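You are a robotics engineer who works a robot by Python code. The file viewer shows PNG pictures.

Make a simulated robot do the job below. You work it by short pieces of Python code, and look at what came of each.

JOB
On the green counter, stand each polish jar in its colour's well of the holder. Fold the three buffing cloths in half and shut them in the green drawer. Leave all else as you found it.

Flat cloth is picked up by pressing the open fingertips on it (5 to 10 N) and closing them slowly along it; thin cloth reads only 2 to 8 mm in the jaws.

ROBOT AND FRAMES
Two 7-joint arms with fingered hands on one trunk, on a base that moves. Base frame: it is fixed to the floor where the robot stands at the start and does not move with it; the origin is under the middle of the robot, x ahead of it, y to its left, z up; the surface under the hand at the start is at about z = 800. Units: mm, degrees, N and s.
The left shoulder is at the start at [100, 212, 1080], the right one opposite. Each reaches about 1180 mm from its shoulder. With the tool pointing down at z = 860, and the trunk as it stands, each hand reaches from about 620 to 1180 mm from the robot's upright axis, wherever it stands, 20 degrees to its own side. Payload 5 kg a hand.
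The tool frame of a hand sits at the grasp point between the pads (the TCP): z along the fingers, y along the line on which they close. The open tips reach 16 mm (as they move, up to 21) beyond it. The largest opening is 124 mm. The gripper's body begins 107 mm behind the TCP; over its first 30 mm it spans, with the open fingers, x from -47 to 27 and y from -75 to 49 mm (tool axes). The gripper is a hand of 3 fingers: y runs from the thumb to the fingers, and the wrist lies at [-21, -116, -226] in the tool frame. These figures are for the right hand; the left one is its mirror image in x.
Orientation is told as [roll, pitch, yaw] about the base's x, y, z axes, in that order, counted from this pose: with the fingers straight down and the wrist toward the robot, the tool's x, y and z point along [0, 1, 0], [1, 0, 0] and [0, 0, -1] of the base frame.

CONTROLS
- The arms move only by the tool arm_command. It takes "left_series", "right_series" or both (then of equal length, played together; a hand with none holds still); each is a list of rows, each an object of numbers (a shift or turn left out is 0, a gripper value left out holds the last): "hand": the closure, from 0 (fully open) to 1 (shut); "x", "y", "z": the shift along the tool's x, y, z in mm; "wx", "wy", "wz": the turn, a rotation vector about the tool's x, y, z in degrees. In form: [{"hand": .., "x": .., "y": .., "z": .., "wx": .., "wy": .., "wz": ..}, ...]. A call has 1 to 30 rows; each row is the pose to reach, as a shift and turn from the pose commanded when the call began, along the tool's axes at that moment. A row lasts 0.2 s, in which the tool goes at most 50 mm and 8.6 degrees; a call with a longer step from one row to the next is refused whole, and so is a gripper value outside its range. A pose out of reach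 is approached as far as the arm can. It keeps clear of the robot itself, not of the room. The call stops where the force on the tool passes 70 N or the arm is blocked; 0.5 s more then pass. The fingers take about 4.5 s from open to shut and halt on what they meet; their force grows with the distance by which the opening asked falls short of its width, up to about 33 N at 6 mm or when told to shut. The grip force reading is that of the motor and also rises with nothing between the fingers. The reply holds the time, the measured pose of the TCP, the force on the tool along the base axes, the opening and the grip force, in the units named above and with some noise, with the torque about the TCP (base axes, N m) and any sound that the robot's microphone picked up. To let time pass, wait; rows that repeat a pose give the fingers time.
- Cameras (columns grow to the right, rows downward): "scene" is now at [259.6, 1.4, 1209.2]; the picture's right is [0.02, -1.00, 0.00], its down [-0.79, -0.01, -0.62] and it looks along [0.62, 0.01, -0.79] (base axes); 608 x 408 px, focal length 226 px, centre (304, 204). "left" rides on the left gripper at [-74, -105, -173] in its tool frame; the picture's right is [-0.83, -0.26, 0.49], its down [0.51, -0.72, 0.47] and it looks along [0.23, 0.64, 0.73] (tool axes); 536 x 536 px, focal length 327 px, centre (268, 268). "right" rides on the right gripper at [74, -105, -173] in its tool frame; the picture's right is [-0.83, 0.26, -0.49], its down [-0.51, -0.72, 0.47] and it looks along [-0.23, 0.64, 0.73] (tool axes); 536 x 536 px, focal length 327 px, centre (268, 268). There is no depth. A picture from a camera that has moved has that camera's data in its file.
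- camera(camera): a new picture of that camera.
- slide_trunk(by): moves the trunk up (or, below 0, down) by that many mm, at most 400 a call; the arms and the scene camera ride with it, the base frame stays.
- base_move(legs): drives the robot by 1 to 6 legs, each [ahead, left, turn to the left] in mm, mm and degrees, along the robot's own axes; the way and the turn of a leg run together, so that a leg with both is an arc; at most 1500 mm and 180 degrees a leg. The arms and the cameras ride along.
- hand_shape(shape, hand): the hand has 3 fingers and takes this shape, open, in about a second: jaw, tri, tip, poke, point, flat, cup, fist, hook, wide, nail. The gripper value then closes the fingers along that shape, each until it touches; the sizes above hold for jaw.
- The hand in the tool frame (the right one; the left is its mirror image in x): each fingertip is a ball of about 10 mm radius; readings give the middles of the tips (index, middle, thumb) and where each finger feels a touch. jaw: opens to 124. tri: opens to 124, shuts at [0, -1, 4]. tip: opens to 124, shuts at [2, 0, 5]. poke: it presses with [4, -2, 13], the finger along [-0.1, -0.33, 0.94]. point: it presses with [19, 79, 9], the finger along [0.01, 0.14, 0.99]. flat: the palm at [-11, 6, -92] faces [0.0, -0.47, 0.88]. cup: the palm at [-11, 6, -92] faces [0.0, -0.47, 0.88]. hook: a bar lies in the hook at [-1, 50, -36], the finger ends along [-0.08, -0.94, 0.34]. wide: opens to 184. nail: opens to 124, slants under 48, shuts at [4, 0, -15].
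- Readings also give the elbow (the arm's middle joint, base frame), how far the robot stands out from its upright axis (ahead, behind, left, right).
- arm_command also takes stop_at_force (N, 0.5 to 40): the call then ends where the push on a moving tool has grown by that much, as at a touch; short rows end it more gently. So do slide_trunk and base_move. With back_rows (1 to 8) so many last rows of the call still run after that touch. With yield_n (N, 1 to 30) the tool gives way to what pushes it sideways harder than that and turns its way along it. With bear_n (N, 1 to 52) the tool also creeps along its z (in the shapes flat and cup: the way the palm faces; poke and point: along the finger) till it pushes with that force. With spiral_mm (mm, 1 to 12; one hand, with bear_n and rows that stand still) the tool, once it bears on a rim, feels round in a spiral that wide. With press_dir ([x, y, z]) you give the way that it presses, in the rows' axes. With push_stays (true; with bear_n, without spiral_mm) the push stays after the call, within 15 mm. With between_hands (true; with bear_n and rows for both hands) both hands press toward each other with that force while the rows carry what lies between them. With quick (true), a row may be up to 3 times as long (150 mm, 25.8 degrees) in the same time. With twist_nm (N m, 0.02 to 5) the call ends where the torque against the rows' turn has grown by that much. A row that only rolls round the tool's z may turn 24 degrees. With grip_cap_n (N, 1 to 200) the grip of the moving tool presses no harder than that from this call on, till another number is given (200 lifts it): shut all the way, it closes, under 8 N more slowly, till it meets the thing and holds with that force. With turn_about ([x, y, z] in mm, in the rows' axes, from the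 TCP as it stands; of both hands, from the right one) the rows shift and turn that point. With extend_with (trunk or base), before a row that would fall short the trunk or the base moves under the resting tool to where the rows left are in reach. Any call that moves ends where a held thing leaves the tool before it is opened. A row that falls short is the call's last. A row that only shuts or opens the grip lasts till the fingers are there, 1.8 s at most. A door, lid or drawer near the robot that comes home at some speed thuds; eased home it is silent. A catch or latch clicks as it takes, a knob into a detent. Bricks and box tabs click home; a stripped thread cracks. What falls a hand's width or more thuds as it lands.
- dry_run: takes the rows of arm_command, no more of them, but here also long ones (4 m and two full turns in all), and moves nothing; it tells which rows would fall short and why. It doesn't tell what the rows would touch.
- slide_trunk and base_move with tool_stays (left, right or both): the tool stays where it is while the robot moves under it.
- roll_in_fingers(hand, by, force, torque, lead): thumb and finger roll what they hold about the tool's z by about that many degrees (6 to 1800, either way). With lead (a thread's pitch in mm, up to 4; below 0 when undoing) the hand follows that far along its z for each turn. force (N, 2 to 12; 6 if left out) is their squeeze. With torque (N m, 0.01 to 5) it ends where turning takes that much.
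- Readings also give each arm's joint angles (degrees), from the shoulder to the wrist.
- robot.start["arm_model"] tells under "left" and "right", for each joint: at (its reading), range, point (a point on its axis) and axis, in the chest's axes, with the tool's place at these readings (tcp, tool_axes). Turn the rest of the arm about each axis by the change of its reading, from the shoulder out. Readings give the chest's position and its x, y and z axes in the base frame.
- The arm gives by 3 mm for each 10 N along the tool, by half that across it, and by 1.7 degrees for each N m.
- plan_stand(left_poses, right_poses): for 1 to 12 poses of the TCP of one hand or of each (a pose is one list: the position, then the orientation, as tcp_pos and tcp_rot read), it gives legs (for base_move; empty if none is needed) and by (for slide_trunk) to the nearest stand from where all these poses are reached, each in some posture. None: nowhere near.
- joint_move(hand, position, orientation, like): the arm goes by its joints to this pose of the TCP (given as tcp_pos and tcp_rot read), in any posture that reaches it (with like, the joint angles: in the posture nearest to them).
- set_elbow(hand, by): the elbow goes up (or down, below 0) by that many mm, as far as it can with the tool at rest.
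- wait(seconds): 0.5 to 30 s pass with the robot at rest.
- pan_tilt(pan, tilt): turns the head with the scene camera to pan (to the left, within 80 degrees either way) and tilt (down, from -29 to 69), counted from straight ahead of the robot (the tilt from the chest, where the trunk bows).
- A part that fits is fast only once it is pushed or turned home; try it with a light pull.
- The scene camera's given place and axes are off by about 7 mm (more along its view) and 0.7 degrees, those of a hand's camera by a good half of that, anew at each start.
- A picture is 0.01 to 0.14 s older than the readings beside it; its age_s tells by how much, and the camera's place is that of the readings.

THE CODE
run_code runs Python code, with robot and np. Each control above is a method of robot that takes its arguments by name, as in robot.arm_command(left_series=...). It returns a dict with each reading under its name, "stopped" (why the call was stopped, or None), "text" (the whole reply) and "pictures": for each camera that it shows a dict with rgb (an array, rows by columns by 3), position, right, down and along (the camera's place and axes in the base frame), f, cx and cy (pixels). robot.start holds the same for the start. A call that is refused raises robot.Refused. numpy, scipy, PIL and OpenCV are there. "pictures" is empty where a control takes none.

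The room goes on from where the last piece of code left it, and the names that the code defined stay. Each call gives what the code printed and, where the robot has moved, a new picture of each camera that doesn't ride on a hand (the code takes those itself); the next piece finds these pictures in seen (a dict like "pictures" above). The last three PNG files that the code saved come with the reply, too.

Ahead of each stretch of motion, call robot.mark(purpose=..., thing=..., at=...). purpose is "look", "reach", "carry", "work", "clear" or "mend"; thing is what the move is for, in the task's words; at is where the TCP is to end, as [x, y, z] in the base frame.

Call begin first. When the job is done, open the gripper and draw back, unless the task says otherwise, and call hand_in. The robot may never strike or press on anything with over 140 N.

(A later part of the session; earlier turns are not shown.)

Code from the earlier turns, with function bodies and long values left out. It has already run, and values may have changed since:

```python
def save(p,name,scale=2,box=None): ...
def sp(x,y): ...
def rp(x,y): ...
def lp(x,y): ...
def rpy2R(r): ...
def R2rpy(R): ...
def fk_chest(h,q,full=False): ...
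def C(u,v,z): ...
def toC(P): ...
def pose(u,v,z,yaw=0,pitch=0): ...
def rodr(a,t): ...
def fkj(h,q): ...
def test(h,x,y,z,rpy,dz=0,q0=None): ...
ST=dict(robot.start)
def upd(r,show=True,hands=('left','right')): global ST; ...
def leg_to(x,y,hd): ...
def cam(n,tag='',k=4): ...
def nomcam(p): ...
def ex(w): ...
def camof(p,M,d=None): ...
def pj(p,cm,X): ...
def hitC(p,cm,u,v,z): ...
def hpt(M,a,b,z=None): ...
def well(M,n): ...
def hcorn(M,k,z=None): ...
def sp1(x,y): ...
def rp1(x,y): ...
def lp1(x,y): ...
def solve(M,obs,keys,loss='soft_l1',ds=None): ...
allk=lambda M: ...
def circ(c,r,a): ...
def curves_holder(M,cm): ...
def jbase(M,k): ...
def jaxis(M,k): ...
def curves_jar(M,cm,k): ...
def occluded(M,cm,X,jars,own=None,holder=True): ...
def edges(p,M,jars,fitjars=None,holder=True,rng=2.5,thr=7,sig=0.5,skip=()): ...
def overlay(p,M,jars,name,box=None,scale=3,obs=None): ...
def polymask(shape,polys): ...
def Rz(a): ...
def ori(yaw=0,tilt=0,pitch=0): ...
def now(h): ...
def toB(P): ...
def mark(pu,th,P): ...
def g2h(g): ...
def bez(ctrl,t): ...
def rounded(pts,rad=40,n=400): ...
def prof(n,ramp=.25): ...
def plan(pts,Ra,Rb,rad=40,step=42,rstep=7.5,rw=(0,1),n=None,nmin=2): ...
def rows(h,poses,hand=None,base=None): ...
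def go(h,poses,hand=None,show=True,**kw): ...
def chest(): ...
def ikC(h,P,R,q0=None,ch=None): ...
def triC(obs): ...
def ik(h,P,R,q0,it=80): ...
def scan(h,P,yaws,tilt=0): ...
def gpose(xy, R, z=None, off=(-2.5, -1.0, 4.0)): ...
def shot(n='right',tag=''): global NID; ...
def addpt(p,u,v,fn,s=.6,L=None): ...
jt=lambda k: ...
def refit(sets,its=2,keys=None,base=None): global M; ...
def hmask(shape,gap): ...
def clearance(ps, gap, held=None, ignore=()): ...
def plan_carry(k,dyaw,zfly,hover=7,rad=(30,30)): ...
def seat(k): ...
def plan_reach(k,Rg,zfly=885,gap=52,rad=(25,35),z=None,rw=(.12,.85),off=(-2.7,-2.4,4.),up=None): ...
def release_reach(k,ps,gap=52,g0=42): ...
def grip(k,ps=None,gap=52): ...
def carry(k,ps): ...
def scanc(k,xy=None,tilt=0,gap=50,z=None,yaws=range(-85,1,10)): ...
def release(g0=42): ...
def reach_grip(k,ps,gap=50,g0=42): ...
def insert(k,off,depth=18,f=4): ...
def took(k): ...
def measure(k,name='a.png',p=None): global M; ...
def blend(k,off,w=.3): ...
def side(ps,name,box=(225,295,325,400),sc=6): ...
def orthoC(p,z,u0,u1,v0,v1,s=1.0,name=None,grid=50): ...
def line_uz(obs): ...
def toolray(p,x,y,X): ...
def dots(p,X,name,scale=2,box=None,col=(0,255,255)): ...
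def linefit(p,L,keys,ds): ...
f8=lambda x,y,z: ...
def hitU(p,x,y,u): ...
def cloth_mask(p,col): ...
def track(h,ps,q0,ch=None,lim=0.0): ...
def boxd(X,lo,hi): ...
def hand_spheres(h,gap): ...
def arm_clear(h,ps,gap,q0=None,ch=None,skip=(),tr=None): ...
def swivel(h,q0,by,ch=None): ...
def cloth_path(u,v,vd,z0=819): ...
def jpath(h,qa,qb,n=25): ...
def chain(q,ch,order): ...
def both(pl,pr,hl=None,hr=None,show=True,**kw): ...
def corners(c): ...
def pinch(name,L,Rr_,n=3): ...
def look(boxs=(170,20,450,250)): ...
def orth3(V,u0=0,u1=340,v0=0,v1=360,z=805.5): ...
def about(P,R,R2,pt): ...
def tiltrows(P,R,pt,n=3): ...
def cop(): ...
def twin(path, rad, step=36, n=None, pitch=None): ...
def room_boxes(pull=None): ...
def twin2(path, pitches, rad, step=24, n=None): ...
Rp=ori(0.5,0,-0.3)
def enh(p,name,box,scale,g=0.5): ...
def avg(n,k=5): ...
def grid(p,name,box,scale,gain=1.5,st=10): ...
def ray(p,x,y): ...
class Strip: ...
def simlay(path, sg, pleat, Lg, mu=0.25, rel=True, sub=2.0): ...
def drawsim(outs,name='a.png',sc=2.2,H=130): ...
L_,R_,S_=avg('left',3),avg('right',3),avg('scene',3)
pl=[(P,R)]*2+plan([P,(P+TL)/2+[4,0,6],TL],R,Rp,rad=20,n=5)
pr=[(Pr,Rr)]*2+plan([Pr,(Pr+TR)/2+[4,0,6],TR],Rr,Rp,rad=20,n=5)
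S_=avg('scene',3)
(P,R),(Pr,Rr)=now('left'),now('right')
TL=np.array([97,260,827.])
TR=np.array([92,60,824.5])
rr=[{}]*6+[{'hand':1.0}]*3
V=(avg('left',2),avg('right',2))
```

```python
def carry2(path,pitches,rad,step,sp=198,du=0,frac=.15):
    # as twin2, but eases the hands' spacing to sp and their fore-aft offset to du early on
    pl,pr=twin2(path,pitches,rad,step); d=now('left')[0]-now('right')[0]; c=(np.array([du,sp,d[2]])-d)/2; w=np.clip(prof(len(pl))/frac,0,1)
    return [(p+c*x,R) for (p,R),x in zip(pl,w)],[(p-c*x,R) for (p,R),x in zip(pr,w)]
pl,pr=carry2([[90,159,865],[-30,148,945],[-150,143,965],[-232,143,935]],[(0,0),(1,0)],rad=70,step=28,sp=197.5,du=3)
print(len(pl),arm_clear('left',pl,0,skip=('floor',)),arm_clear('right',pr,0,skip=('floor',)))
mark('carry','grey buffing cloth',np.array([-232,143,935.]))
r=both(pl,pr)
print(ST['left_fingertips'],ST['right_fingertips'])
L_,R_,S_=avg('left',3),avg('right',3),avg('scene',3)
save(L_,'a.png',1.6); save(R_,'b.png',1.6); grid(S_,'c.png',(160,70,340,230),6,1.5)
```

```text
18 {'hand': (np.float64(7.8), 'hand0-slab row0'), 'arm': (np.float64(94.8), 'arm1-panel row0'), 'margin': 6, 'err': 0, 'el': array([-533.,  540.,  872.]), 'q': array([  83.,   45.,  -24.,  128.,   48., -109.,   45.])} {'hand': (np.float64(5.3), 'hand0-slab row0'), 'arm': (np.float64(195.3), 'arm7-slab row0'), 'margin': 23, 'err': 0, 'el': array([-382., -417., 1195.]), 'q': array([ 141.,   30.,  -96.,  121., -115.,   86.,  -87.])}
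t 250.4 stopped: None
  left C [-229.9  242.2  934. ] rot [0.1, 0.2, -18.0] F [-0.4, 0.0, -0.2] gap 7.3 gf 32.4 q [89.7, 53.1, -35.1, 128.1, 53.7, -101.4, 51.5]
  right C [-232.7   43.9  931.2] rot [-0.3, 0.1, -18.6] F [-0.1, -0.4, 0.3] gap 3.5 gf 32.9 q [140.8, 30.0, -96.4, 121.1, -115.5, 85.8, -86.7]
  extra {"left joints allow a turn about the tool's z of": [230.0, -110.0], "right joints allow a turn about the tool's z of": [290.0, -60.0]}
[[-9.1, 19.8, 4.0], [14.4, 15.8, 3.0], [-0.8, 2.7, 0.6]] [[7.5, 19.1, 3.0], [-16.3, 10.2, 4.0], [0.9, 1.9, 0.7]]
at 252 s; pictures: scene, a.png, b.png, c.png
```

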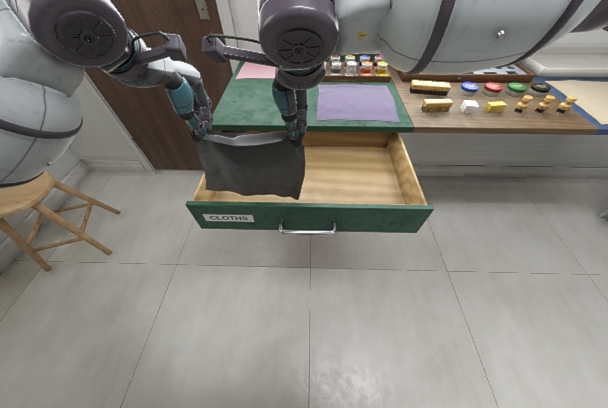

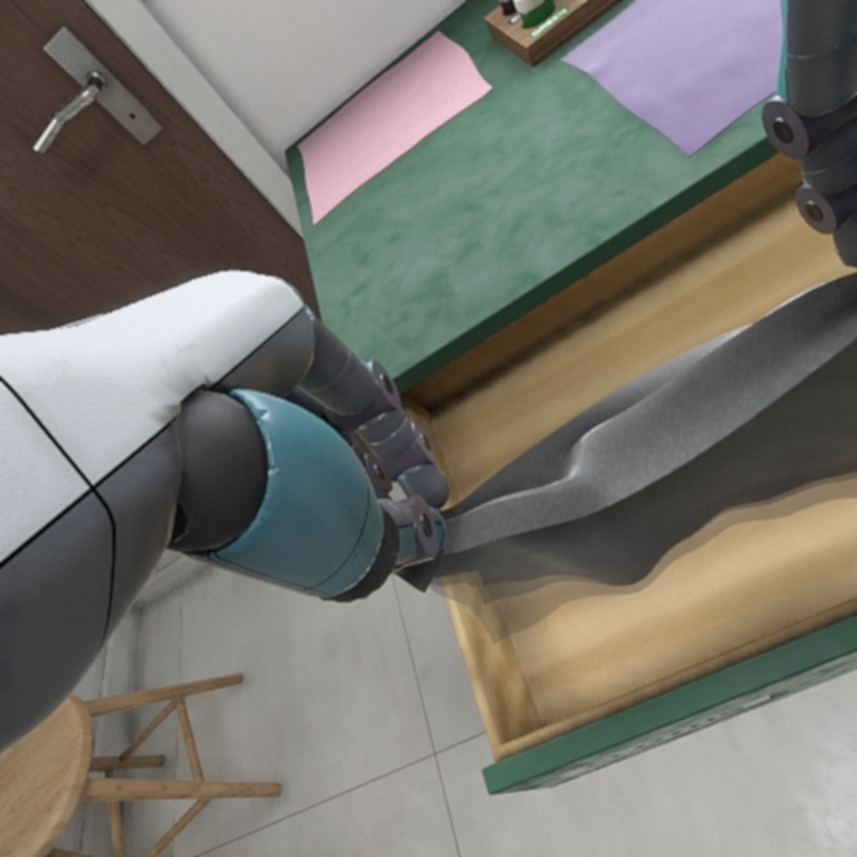

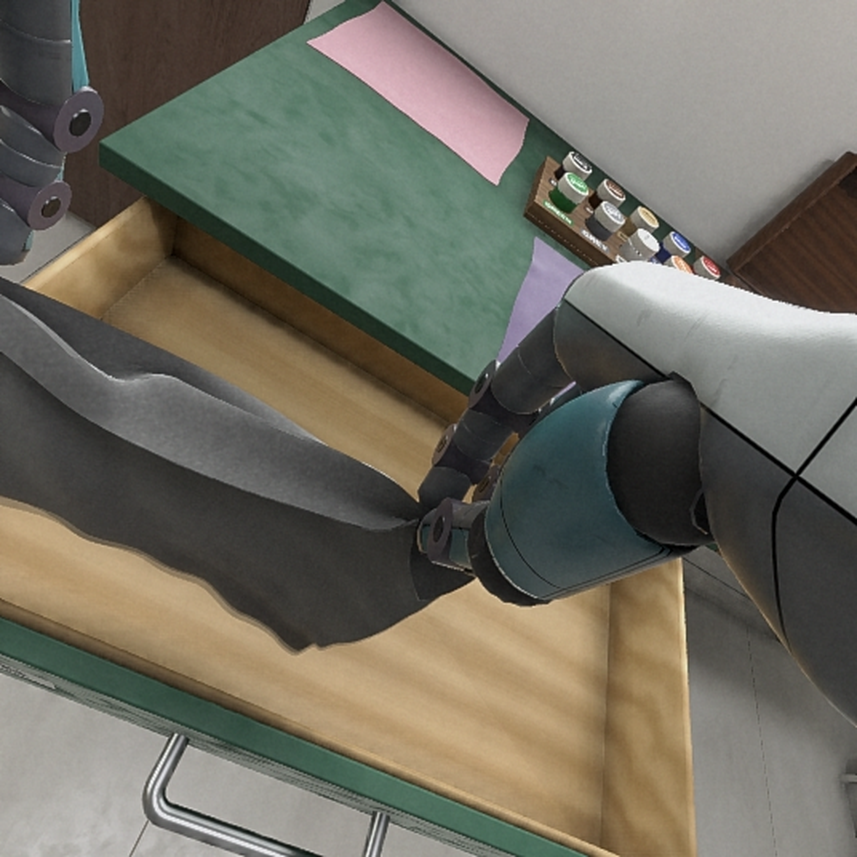

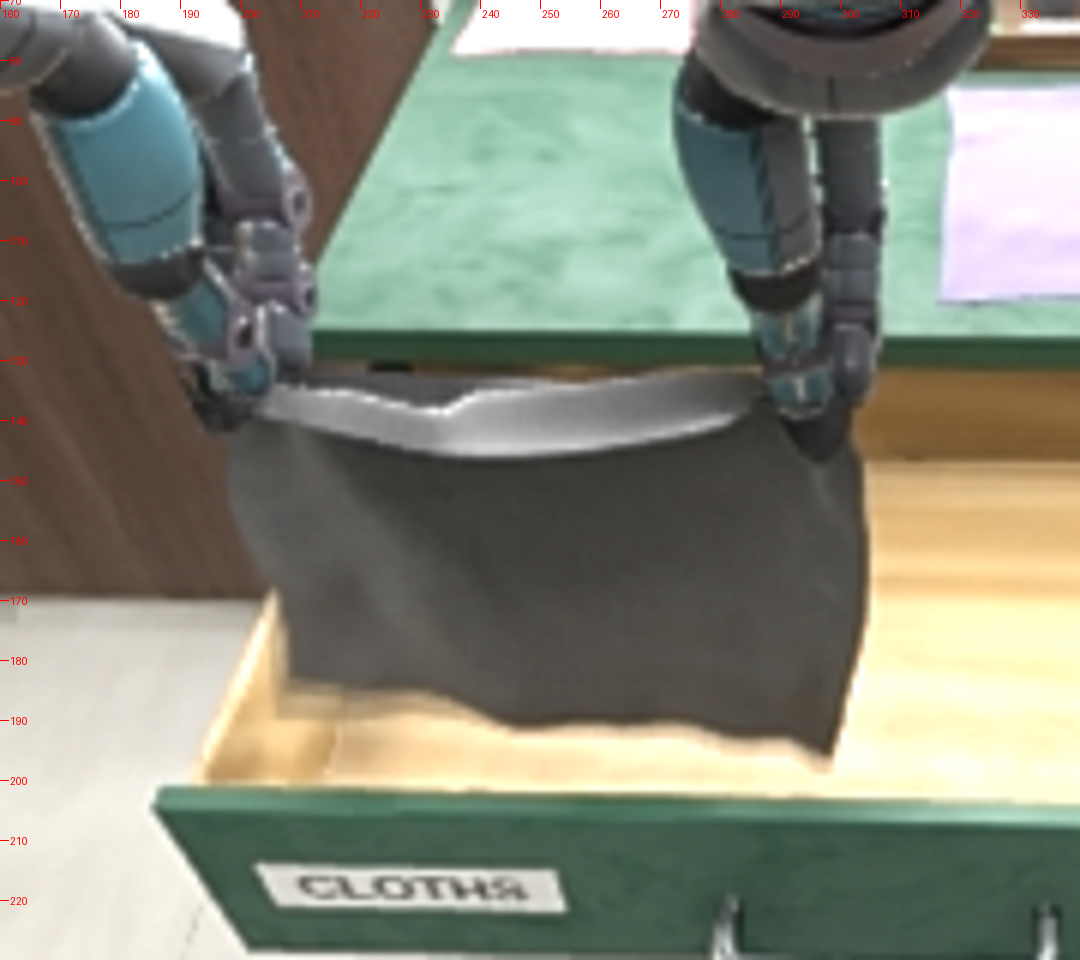

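```python
L_,R_,S_=avg('left',2),avg('right',2),avg('scene',4)
grid(L_,'a.png',(230,250,536,430),3.6,1.4,20); grid(R_,'b.png',(0,240,310,440),3.5,1.4,20); grid(S_,'c.png',(185,120,315,210),8,1.5)
```

```text
at 254 s; pictures: a.png, b.png, c.png
```

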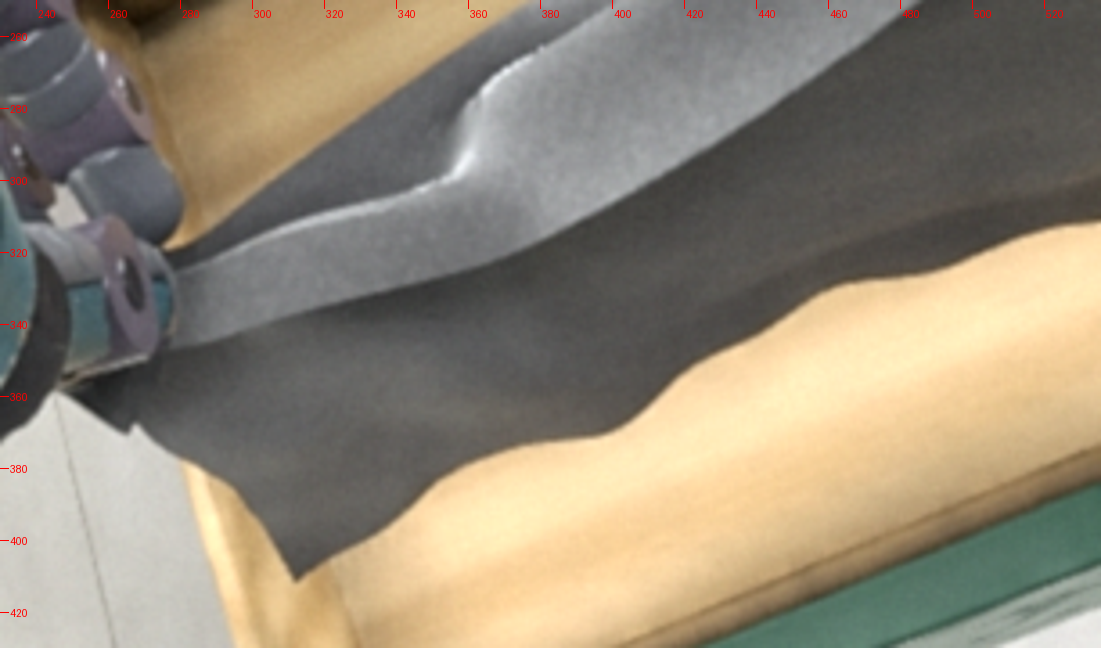

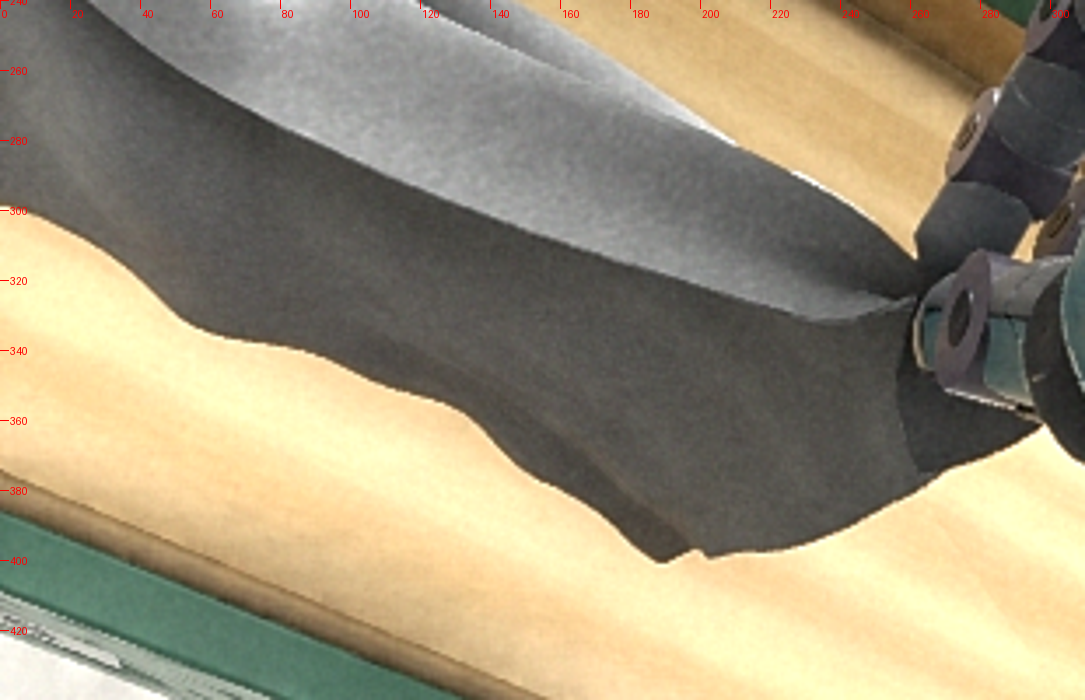

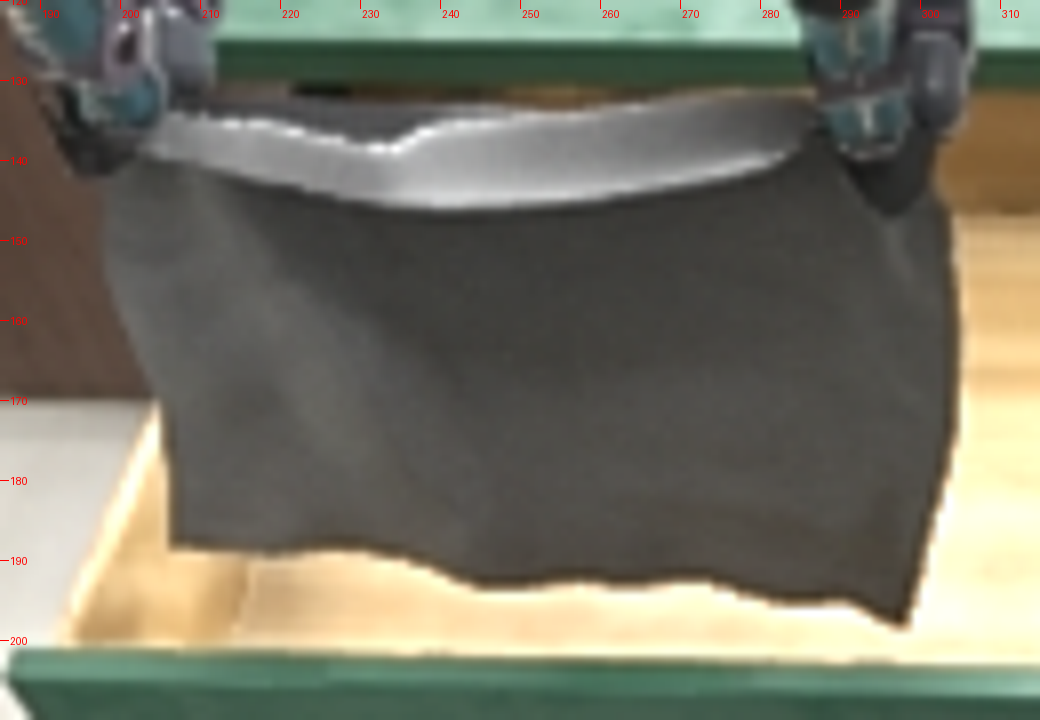

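```python
print('BL',triC([(L_,312,411),(S_,206.2,188.5)]),'BR',triC([(R_,188.5,401),(S_,298.4,198.5)]))
print('hem corners',triC([(L_,266,370.5),(S_,195,141.7)]),triC([(R_,262.5,375),(S_,296.5,147)]))
# mirrored lay: u' = -300-u
outs=[]
for Lg in (13,19,26):
    for nm,pa in (('A',[(-232,245,0),(-215,205,0),(-105,100,0),(-130,90,0),(-165,62,0),(-182,32,0)]),('B',[(-232,245,0),(-215,205,0),(-88,85,0),(-125,85,0),(-165,62,0),(-182,32,0)])):
        outs.append((f'{nm} Lg{Lg}',simlay([(-300-u,h,p) for u,h,p in pa],200,35,Lg)))
drawsim(outs)
```

```text
BL (array([-239.06,  287.35,  760.62]), array([0., 0.])) BR (array([-232.99,   37.08,  721.74]), array([1.1, 1.1]))
hem corners (array([-249.15,  252.69,  921.03]), array([0.1, 0.1])) (array([-248.52,   37.98,  910.85]), array([1.4, 1.4]))
at 254 s; pictures: a.png
```

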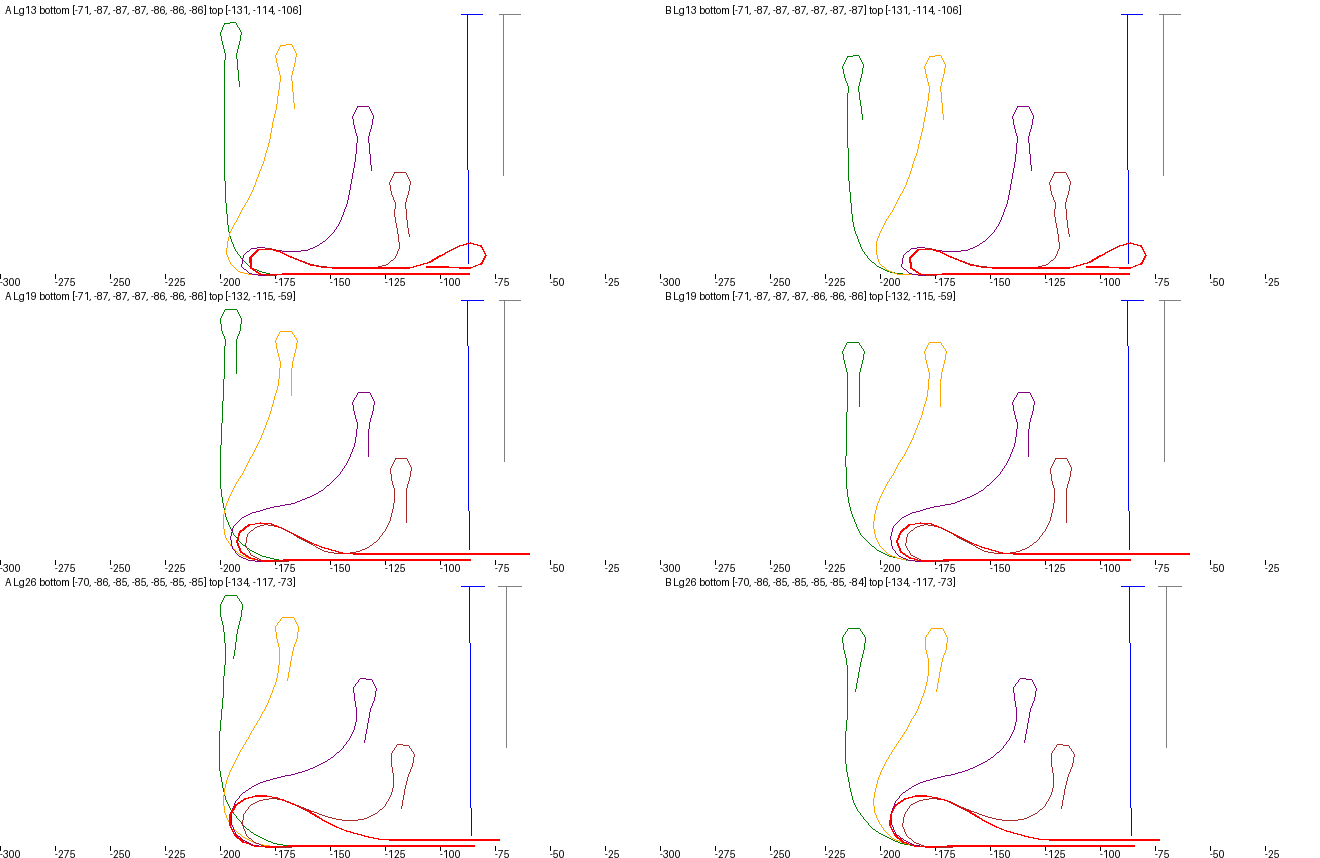

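```python
def lr(pathL,pathR,rad,n,RL=None,RR=None):
    (P,R),(Pr,Rr)=now('left'),now('right')
    return plan([P]+[np.array(p,float) for p in pathL],R,R if RL is None else RL,rad=rad,n=n),plan([Pr]+[np.array(p,float) for p in pathR],Rr,Rr if RR is None else RR,rad=rad,n=n)
(P,R),(Pr,Rr)=now('left'),now('right')
def layout(mid,dz,vm,sp,rad,n):
    # mid: (u,z) path of the right hand; the left one eases to dz lower; spacing sp along the cloth
    (P,R),(Pr,Rr)=now('left'),now('right'); o=plan([Pr]+[np.array([u,Pr[1],z]) for u,z in mid],Rr,Rr,rad=rad,n=n); w=np.clip(prof(n)/.22,0,1); d0=P-Pr; pl=[];pr=[]
    for (p,_),x in zip(o,w):
        d=d0*(1-x)+np.array([0,0,dz])*x; d[1]=np.sqrt(sp**2-d[0]**2-d[2]**2); p=p.copy(); p[1]=(Pr[1]+d0[1]/2)*(1-x)+vm*x-d[1]/2
        pr.append((p,Rr)); pl.append((p+d,R))
    return pl,pr
pl,pr=layout([(-222,884),(-98,772)],-26,143,198.5,30,14)
print(arm_clear('left',pl,8,skip=('floor',)),arm_clear('right',pr,4,skip=('floor',)))
mark('work','fold the grey buffing cloth into the drawer',np.array([-98,143,760.]))
r=both(pl,pr)
V=(avg('left',2),avg('right',2)); S_=avg('scene',4); orth3(V,-290,0,-20,320,679); grid(S_,'c.png',(185,120,335,215),7,1.3)
```

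```text
{'hand': (np.float64(26.1), 'hand6-sideL row13'), 'arm': (np.float64(83.0), 'arm4-panel row13'), 'margin': 14, 'err': 0, 'el': array([-540.,  537.,  856.]), 'q': array([ 81.,  46., -44., 107.,  38., -81.,  44.])} {'hand': (np.float64(34.5), 'hand6-slab row13'), 'arm': (np.float64(174.8), 'arm5-panel row13'), 'margin': 23, 'err': 0, 'el': array([-353., -384., 1100.]), 'q': array([ 129.,   26., -104.,  101., -128.,   71.,  -94.])}
t 257.1 stopped: None
  left C [-98.3 241.1 745.3] rot [0.3, 0.3, -18.1] F [-0.4, -0.4, 0.2] gap 7.3 gf 33.3 q [80.9, 45.3, -43.7, 107.2, 37.6, -81.0, 43.2]
  right C [-98.6  45.4 771.1] rot [-0.3, 0.3, -18.6] F [0.6, -0.3, 0.0] gap 3.5 gf 33.3 q [128.9, 25.5, -104.4, 101.2, -127.9, 70.9, -93.5]
  extra {"left joints allow a turn about the tool's z of": [210.0, -40.0], "right joints allow a turn about the tool's z of": [300.0, -50.0]}
at 257 s; pictures: scene, b.png, a.png, c.png
```

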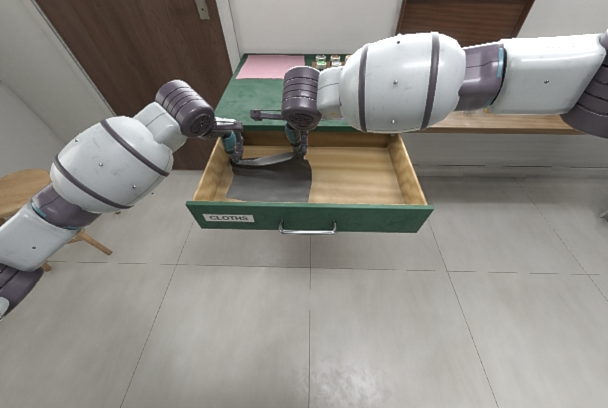

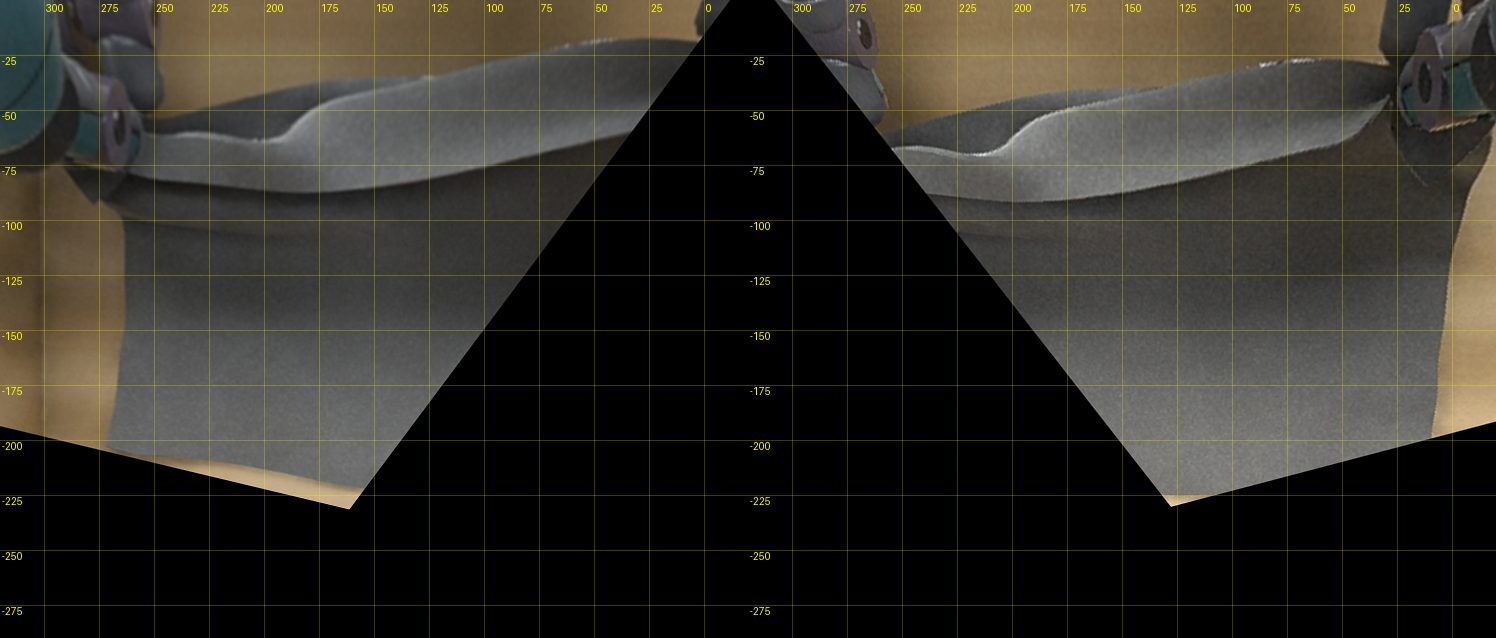

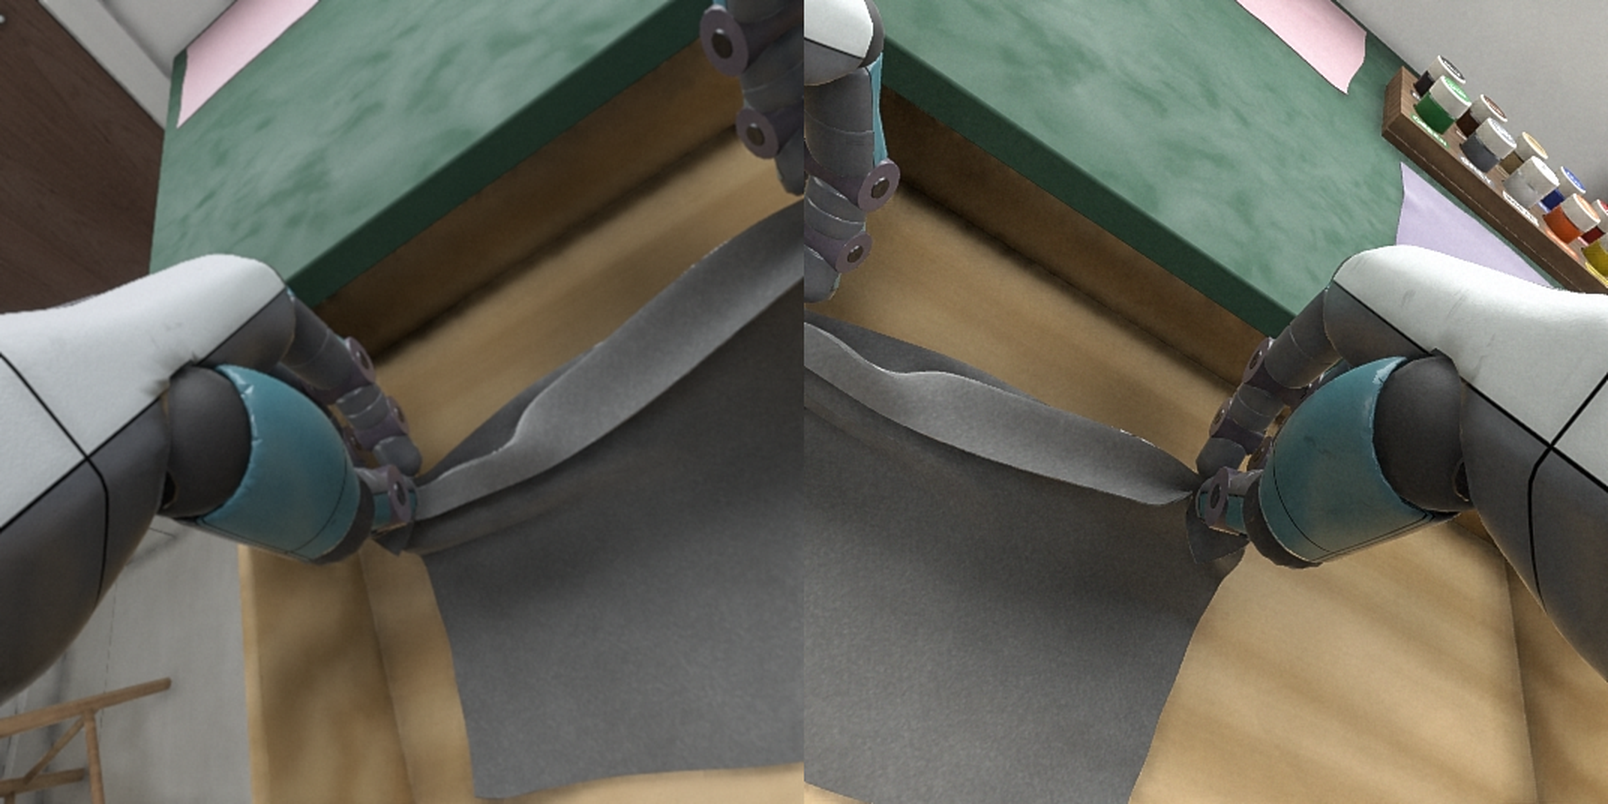

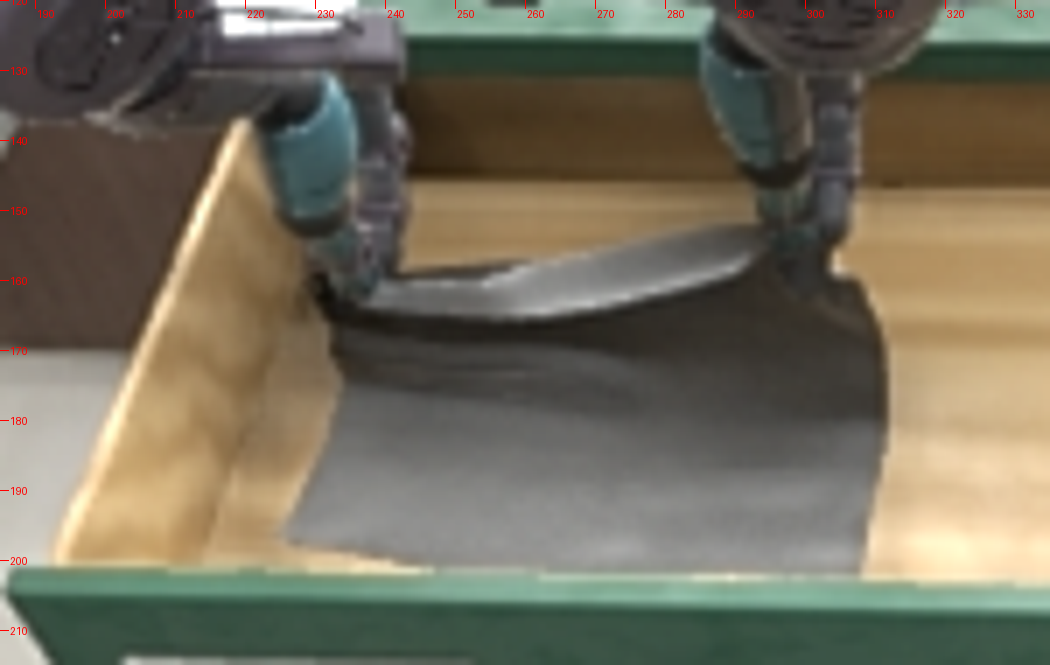

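```python
(P,R),(Pr,Rr)=now('left'),now('right'); n=9; Rm=ori(0.5,0,-15)
pl=plan([P,np.array([-120,241,742.]),np.array([-141,241,730.]),np.array([-150,241,717.])],R,Rm,rad=20,n=n,rw=(.1,1))
pr=plan([Pr,np.array([-135,45,764.]),np.array([-163,45,742.]),np.array([-175,44.5,720.])],Rr,Rm,rad=25,n=n,rw=(.1,1))
print([round(np.linalg.norm(a[0]-b[0]),1) for a,b in zip(pl,pr)])
print(arm_clear('left',pl,8,skip=('floor',)),arm_clear('right',pr,4,skip=('floor',)))
r=both(pl,pr)
V=(avg('left',2),avg('right',2)); S_=avg('scene',4); orth3(V,-290,0,-20,320,679); grid(S_,'c.png',(185,120,335,215),7,1.3)
```

```text
[np.float64(197.4), np.float64(197.4), np.float64(197.5), np.float64(197.6), np.float64(197.6), np.float64(197.6), np.float64(197.8), np.float64(198.0), np.float64(198.1)]
{'hand': (np.float64(23.5), 'hand8-sideL row8'), 'arm': (np.float64(76.3), 'arm4-panel row8'), 'margin': 25, 'err': 0, 'el': array([-536.,  533.,  854.]), 'q': array([ 81.,  45., -44., 105.,  48., -90.,  42.])} {'hand': (np.float64(39.4), 'hand6-slab row0'), 'arm': (np.float64(145.0), 'arm7-panel row8'), 'margin': 36, 'err': 0, 'el': array([-355., -388., 1076.]), 'q': array([ 126.,   26., -104.,  103., -116.,   72.,  -97.])}
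t 259.4 stopped: None
  left C [-149.8  240.1  717.1] rot [-0.1, 15.1, -18.3] F [-0.4, 0.0, 0.3] gap 7.0 gf 32.5 q [81.5, 45.0, -44.8, 105.2, 47.9, -90.2, 41.9]
  right C [-174.8   43.9  720.2] rot [-0.1, 15.0, -18.4] F [0.4, -0.2, 0.2] gap 3.5 gf 33.2 q [125.3, 26.2, -103.7, 102.7, -116.3, 72.7, -96.9]
  extra {"left joints allow a turn about the tool's z of": [200.0, -140.0], "right joints allow a turn about the tool's z of": [50.0, -50.0]}
at 259 s; pictures: scene, b.png, a.png, c.png
```

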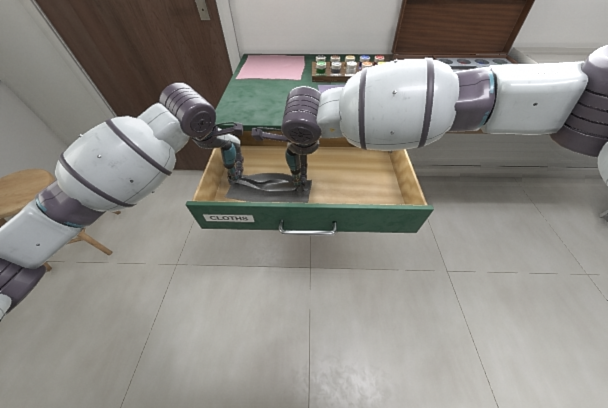

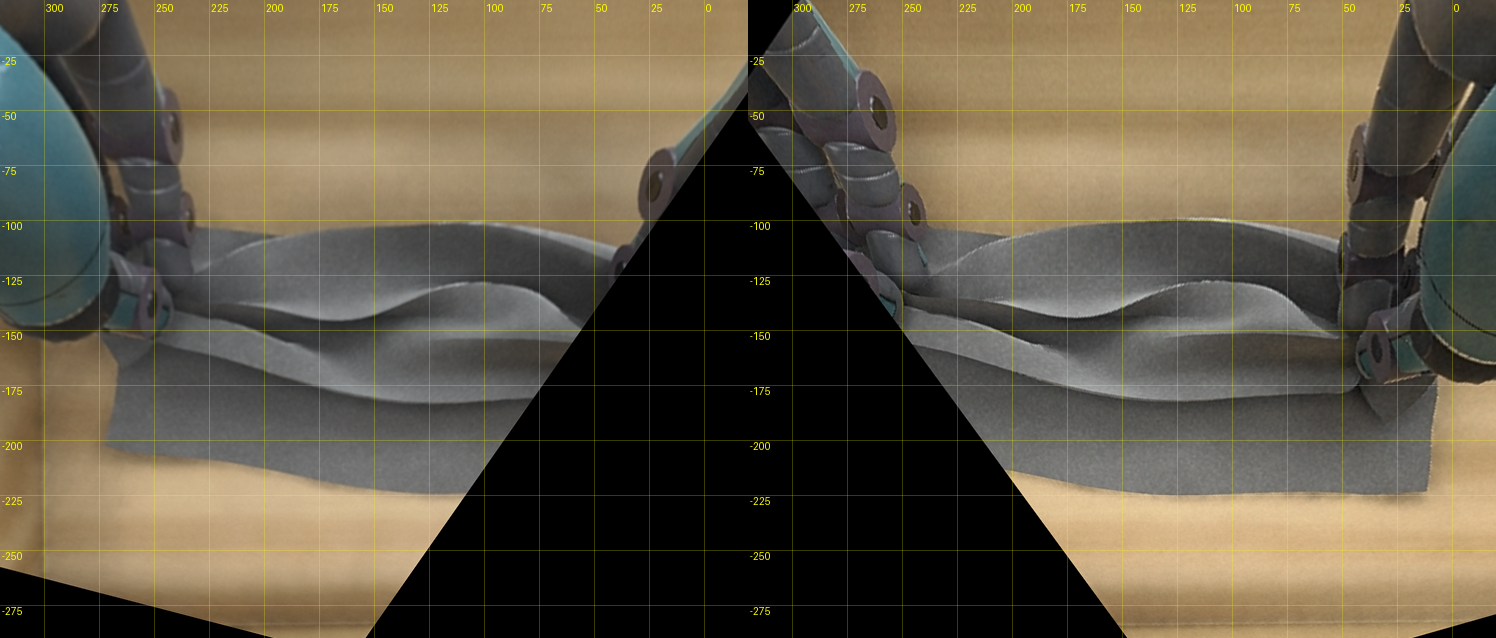

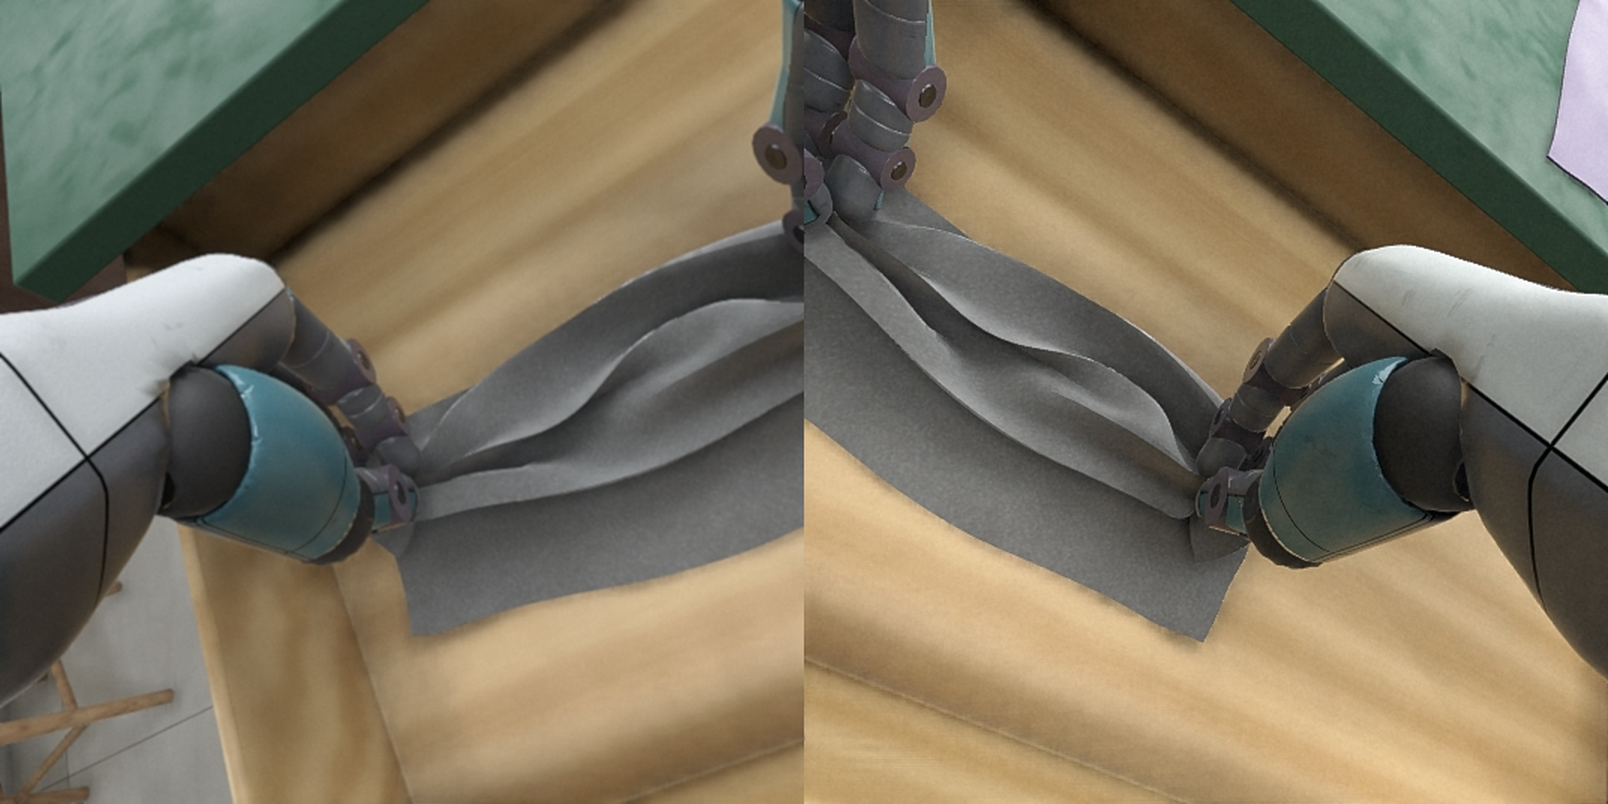

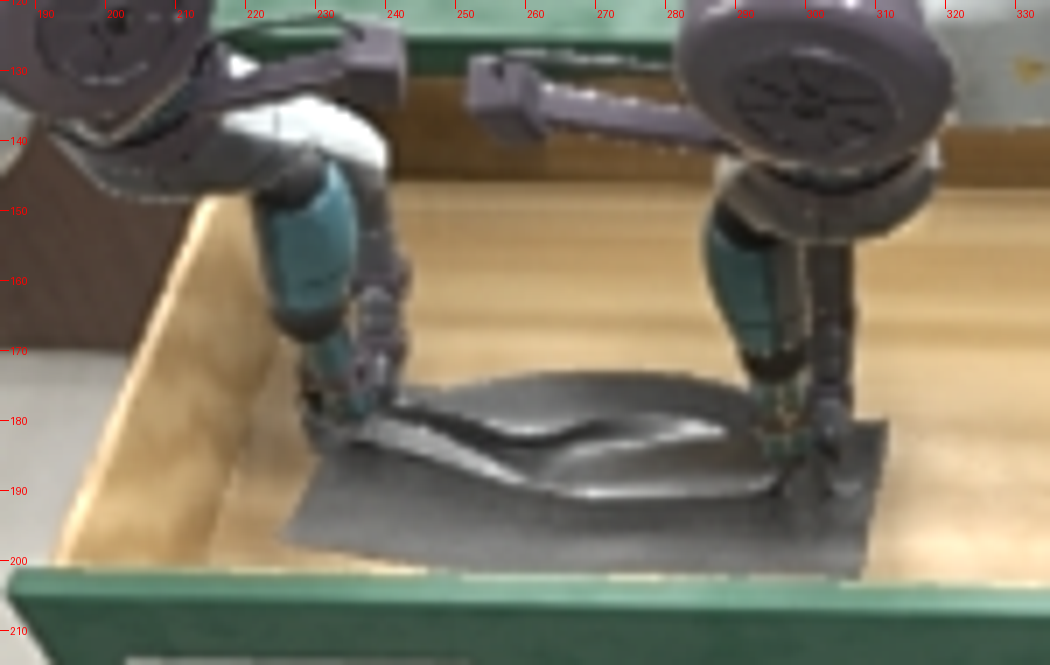

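```python
(P,R),(Pr,Rr)=now('left'),now('right'); n=6
pl=[(P,R)]*2+plan([P,np.array([-152,238,790.])],R,ori(.5,0,-6),n=n); pr=[(Pr,Rr)]*2+plan([Pr,np.array([-165,36,792.])],Rr,ori(.5,0,-6),n=n)
mark('clear','grey buffing cloth',np.array([-158,137,790.]))
r=both(pl,pr,g2h(44),g2h(44))
V=(avg('left',3),avg('right',3)); S_=avg('scene',4); orth3(V,-290,0,-20,320,684); grid(S_,'c.png',(185,120,335,215),7,1.3)
```

```text
t 262.2 stopped: None
  left C [-151.9  238.3  789.6] rot [0.0, 6.1, -18.3] F [-0.5, 0.0, 0.2] gap 44.8 gf 0.0 q [82.8, 47.4, -41.7, 113.2, 45.2, -90.7, 44.8]
  right C [-165.1   35.4  791.7] rot [0.2, 6.0, -18.3] F [0.2, -0.3, 0.3] gap 44.4 gf 0.1 q [130.5, 28.8, -102.7, 109.1, -121.4, 75.0, -92.7]
  extra {"left joints allow a turn about the tool's z of": [210.0, -120.0], "right joints allow a turn about the tool's z of": [300.0, -50.0]}
at 262 s; pictures: scene, b.png, a.png, c.png
```

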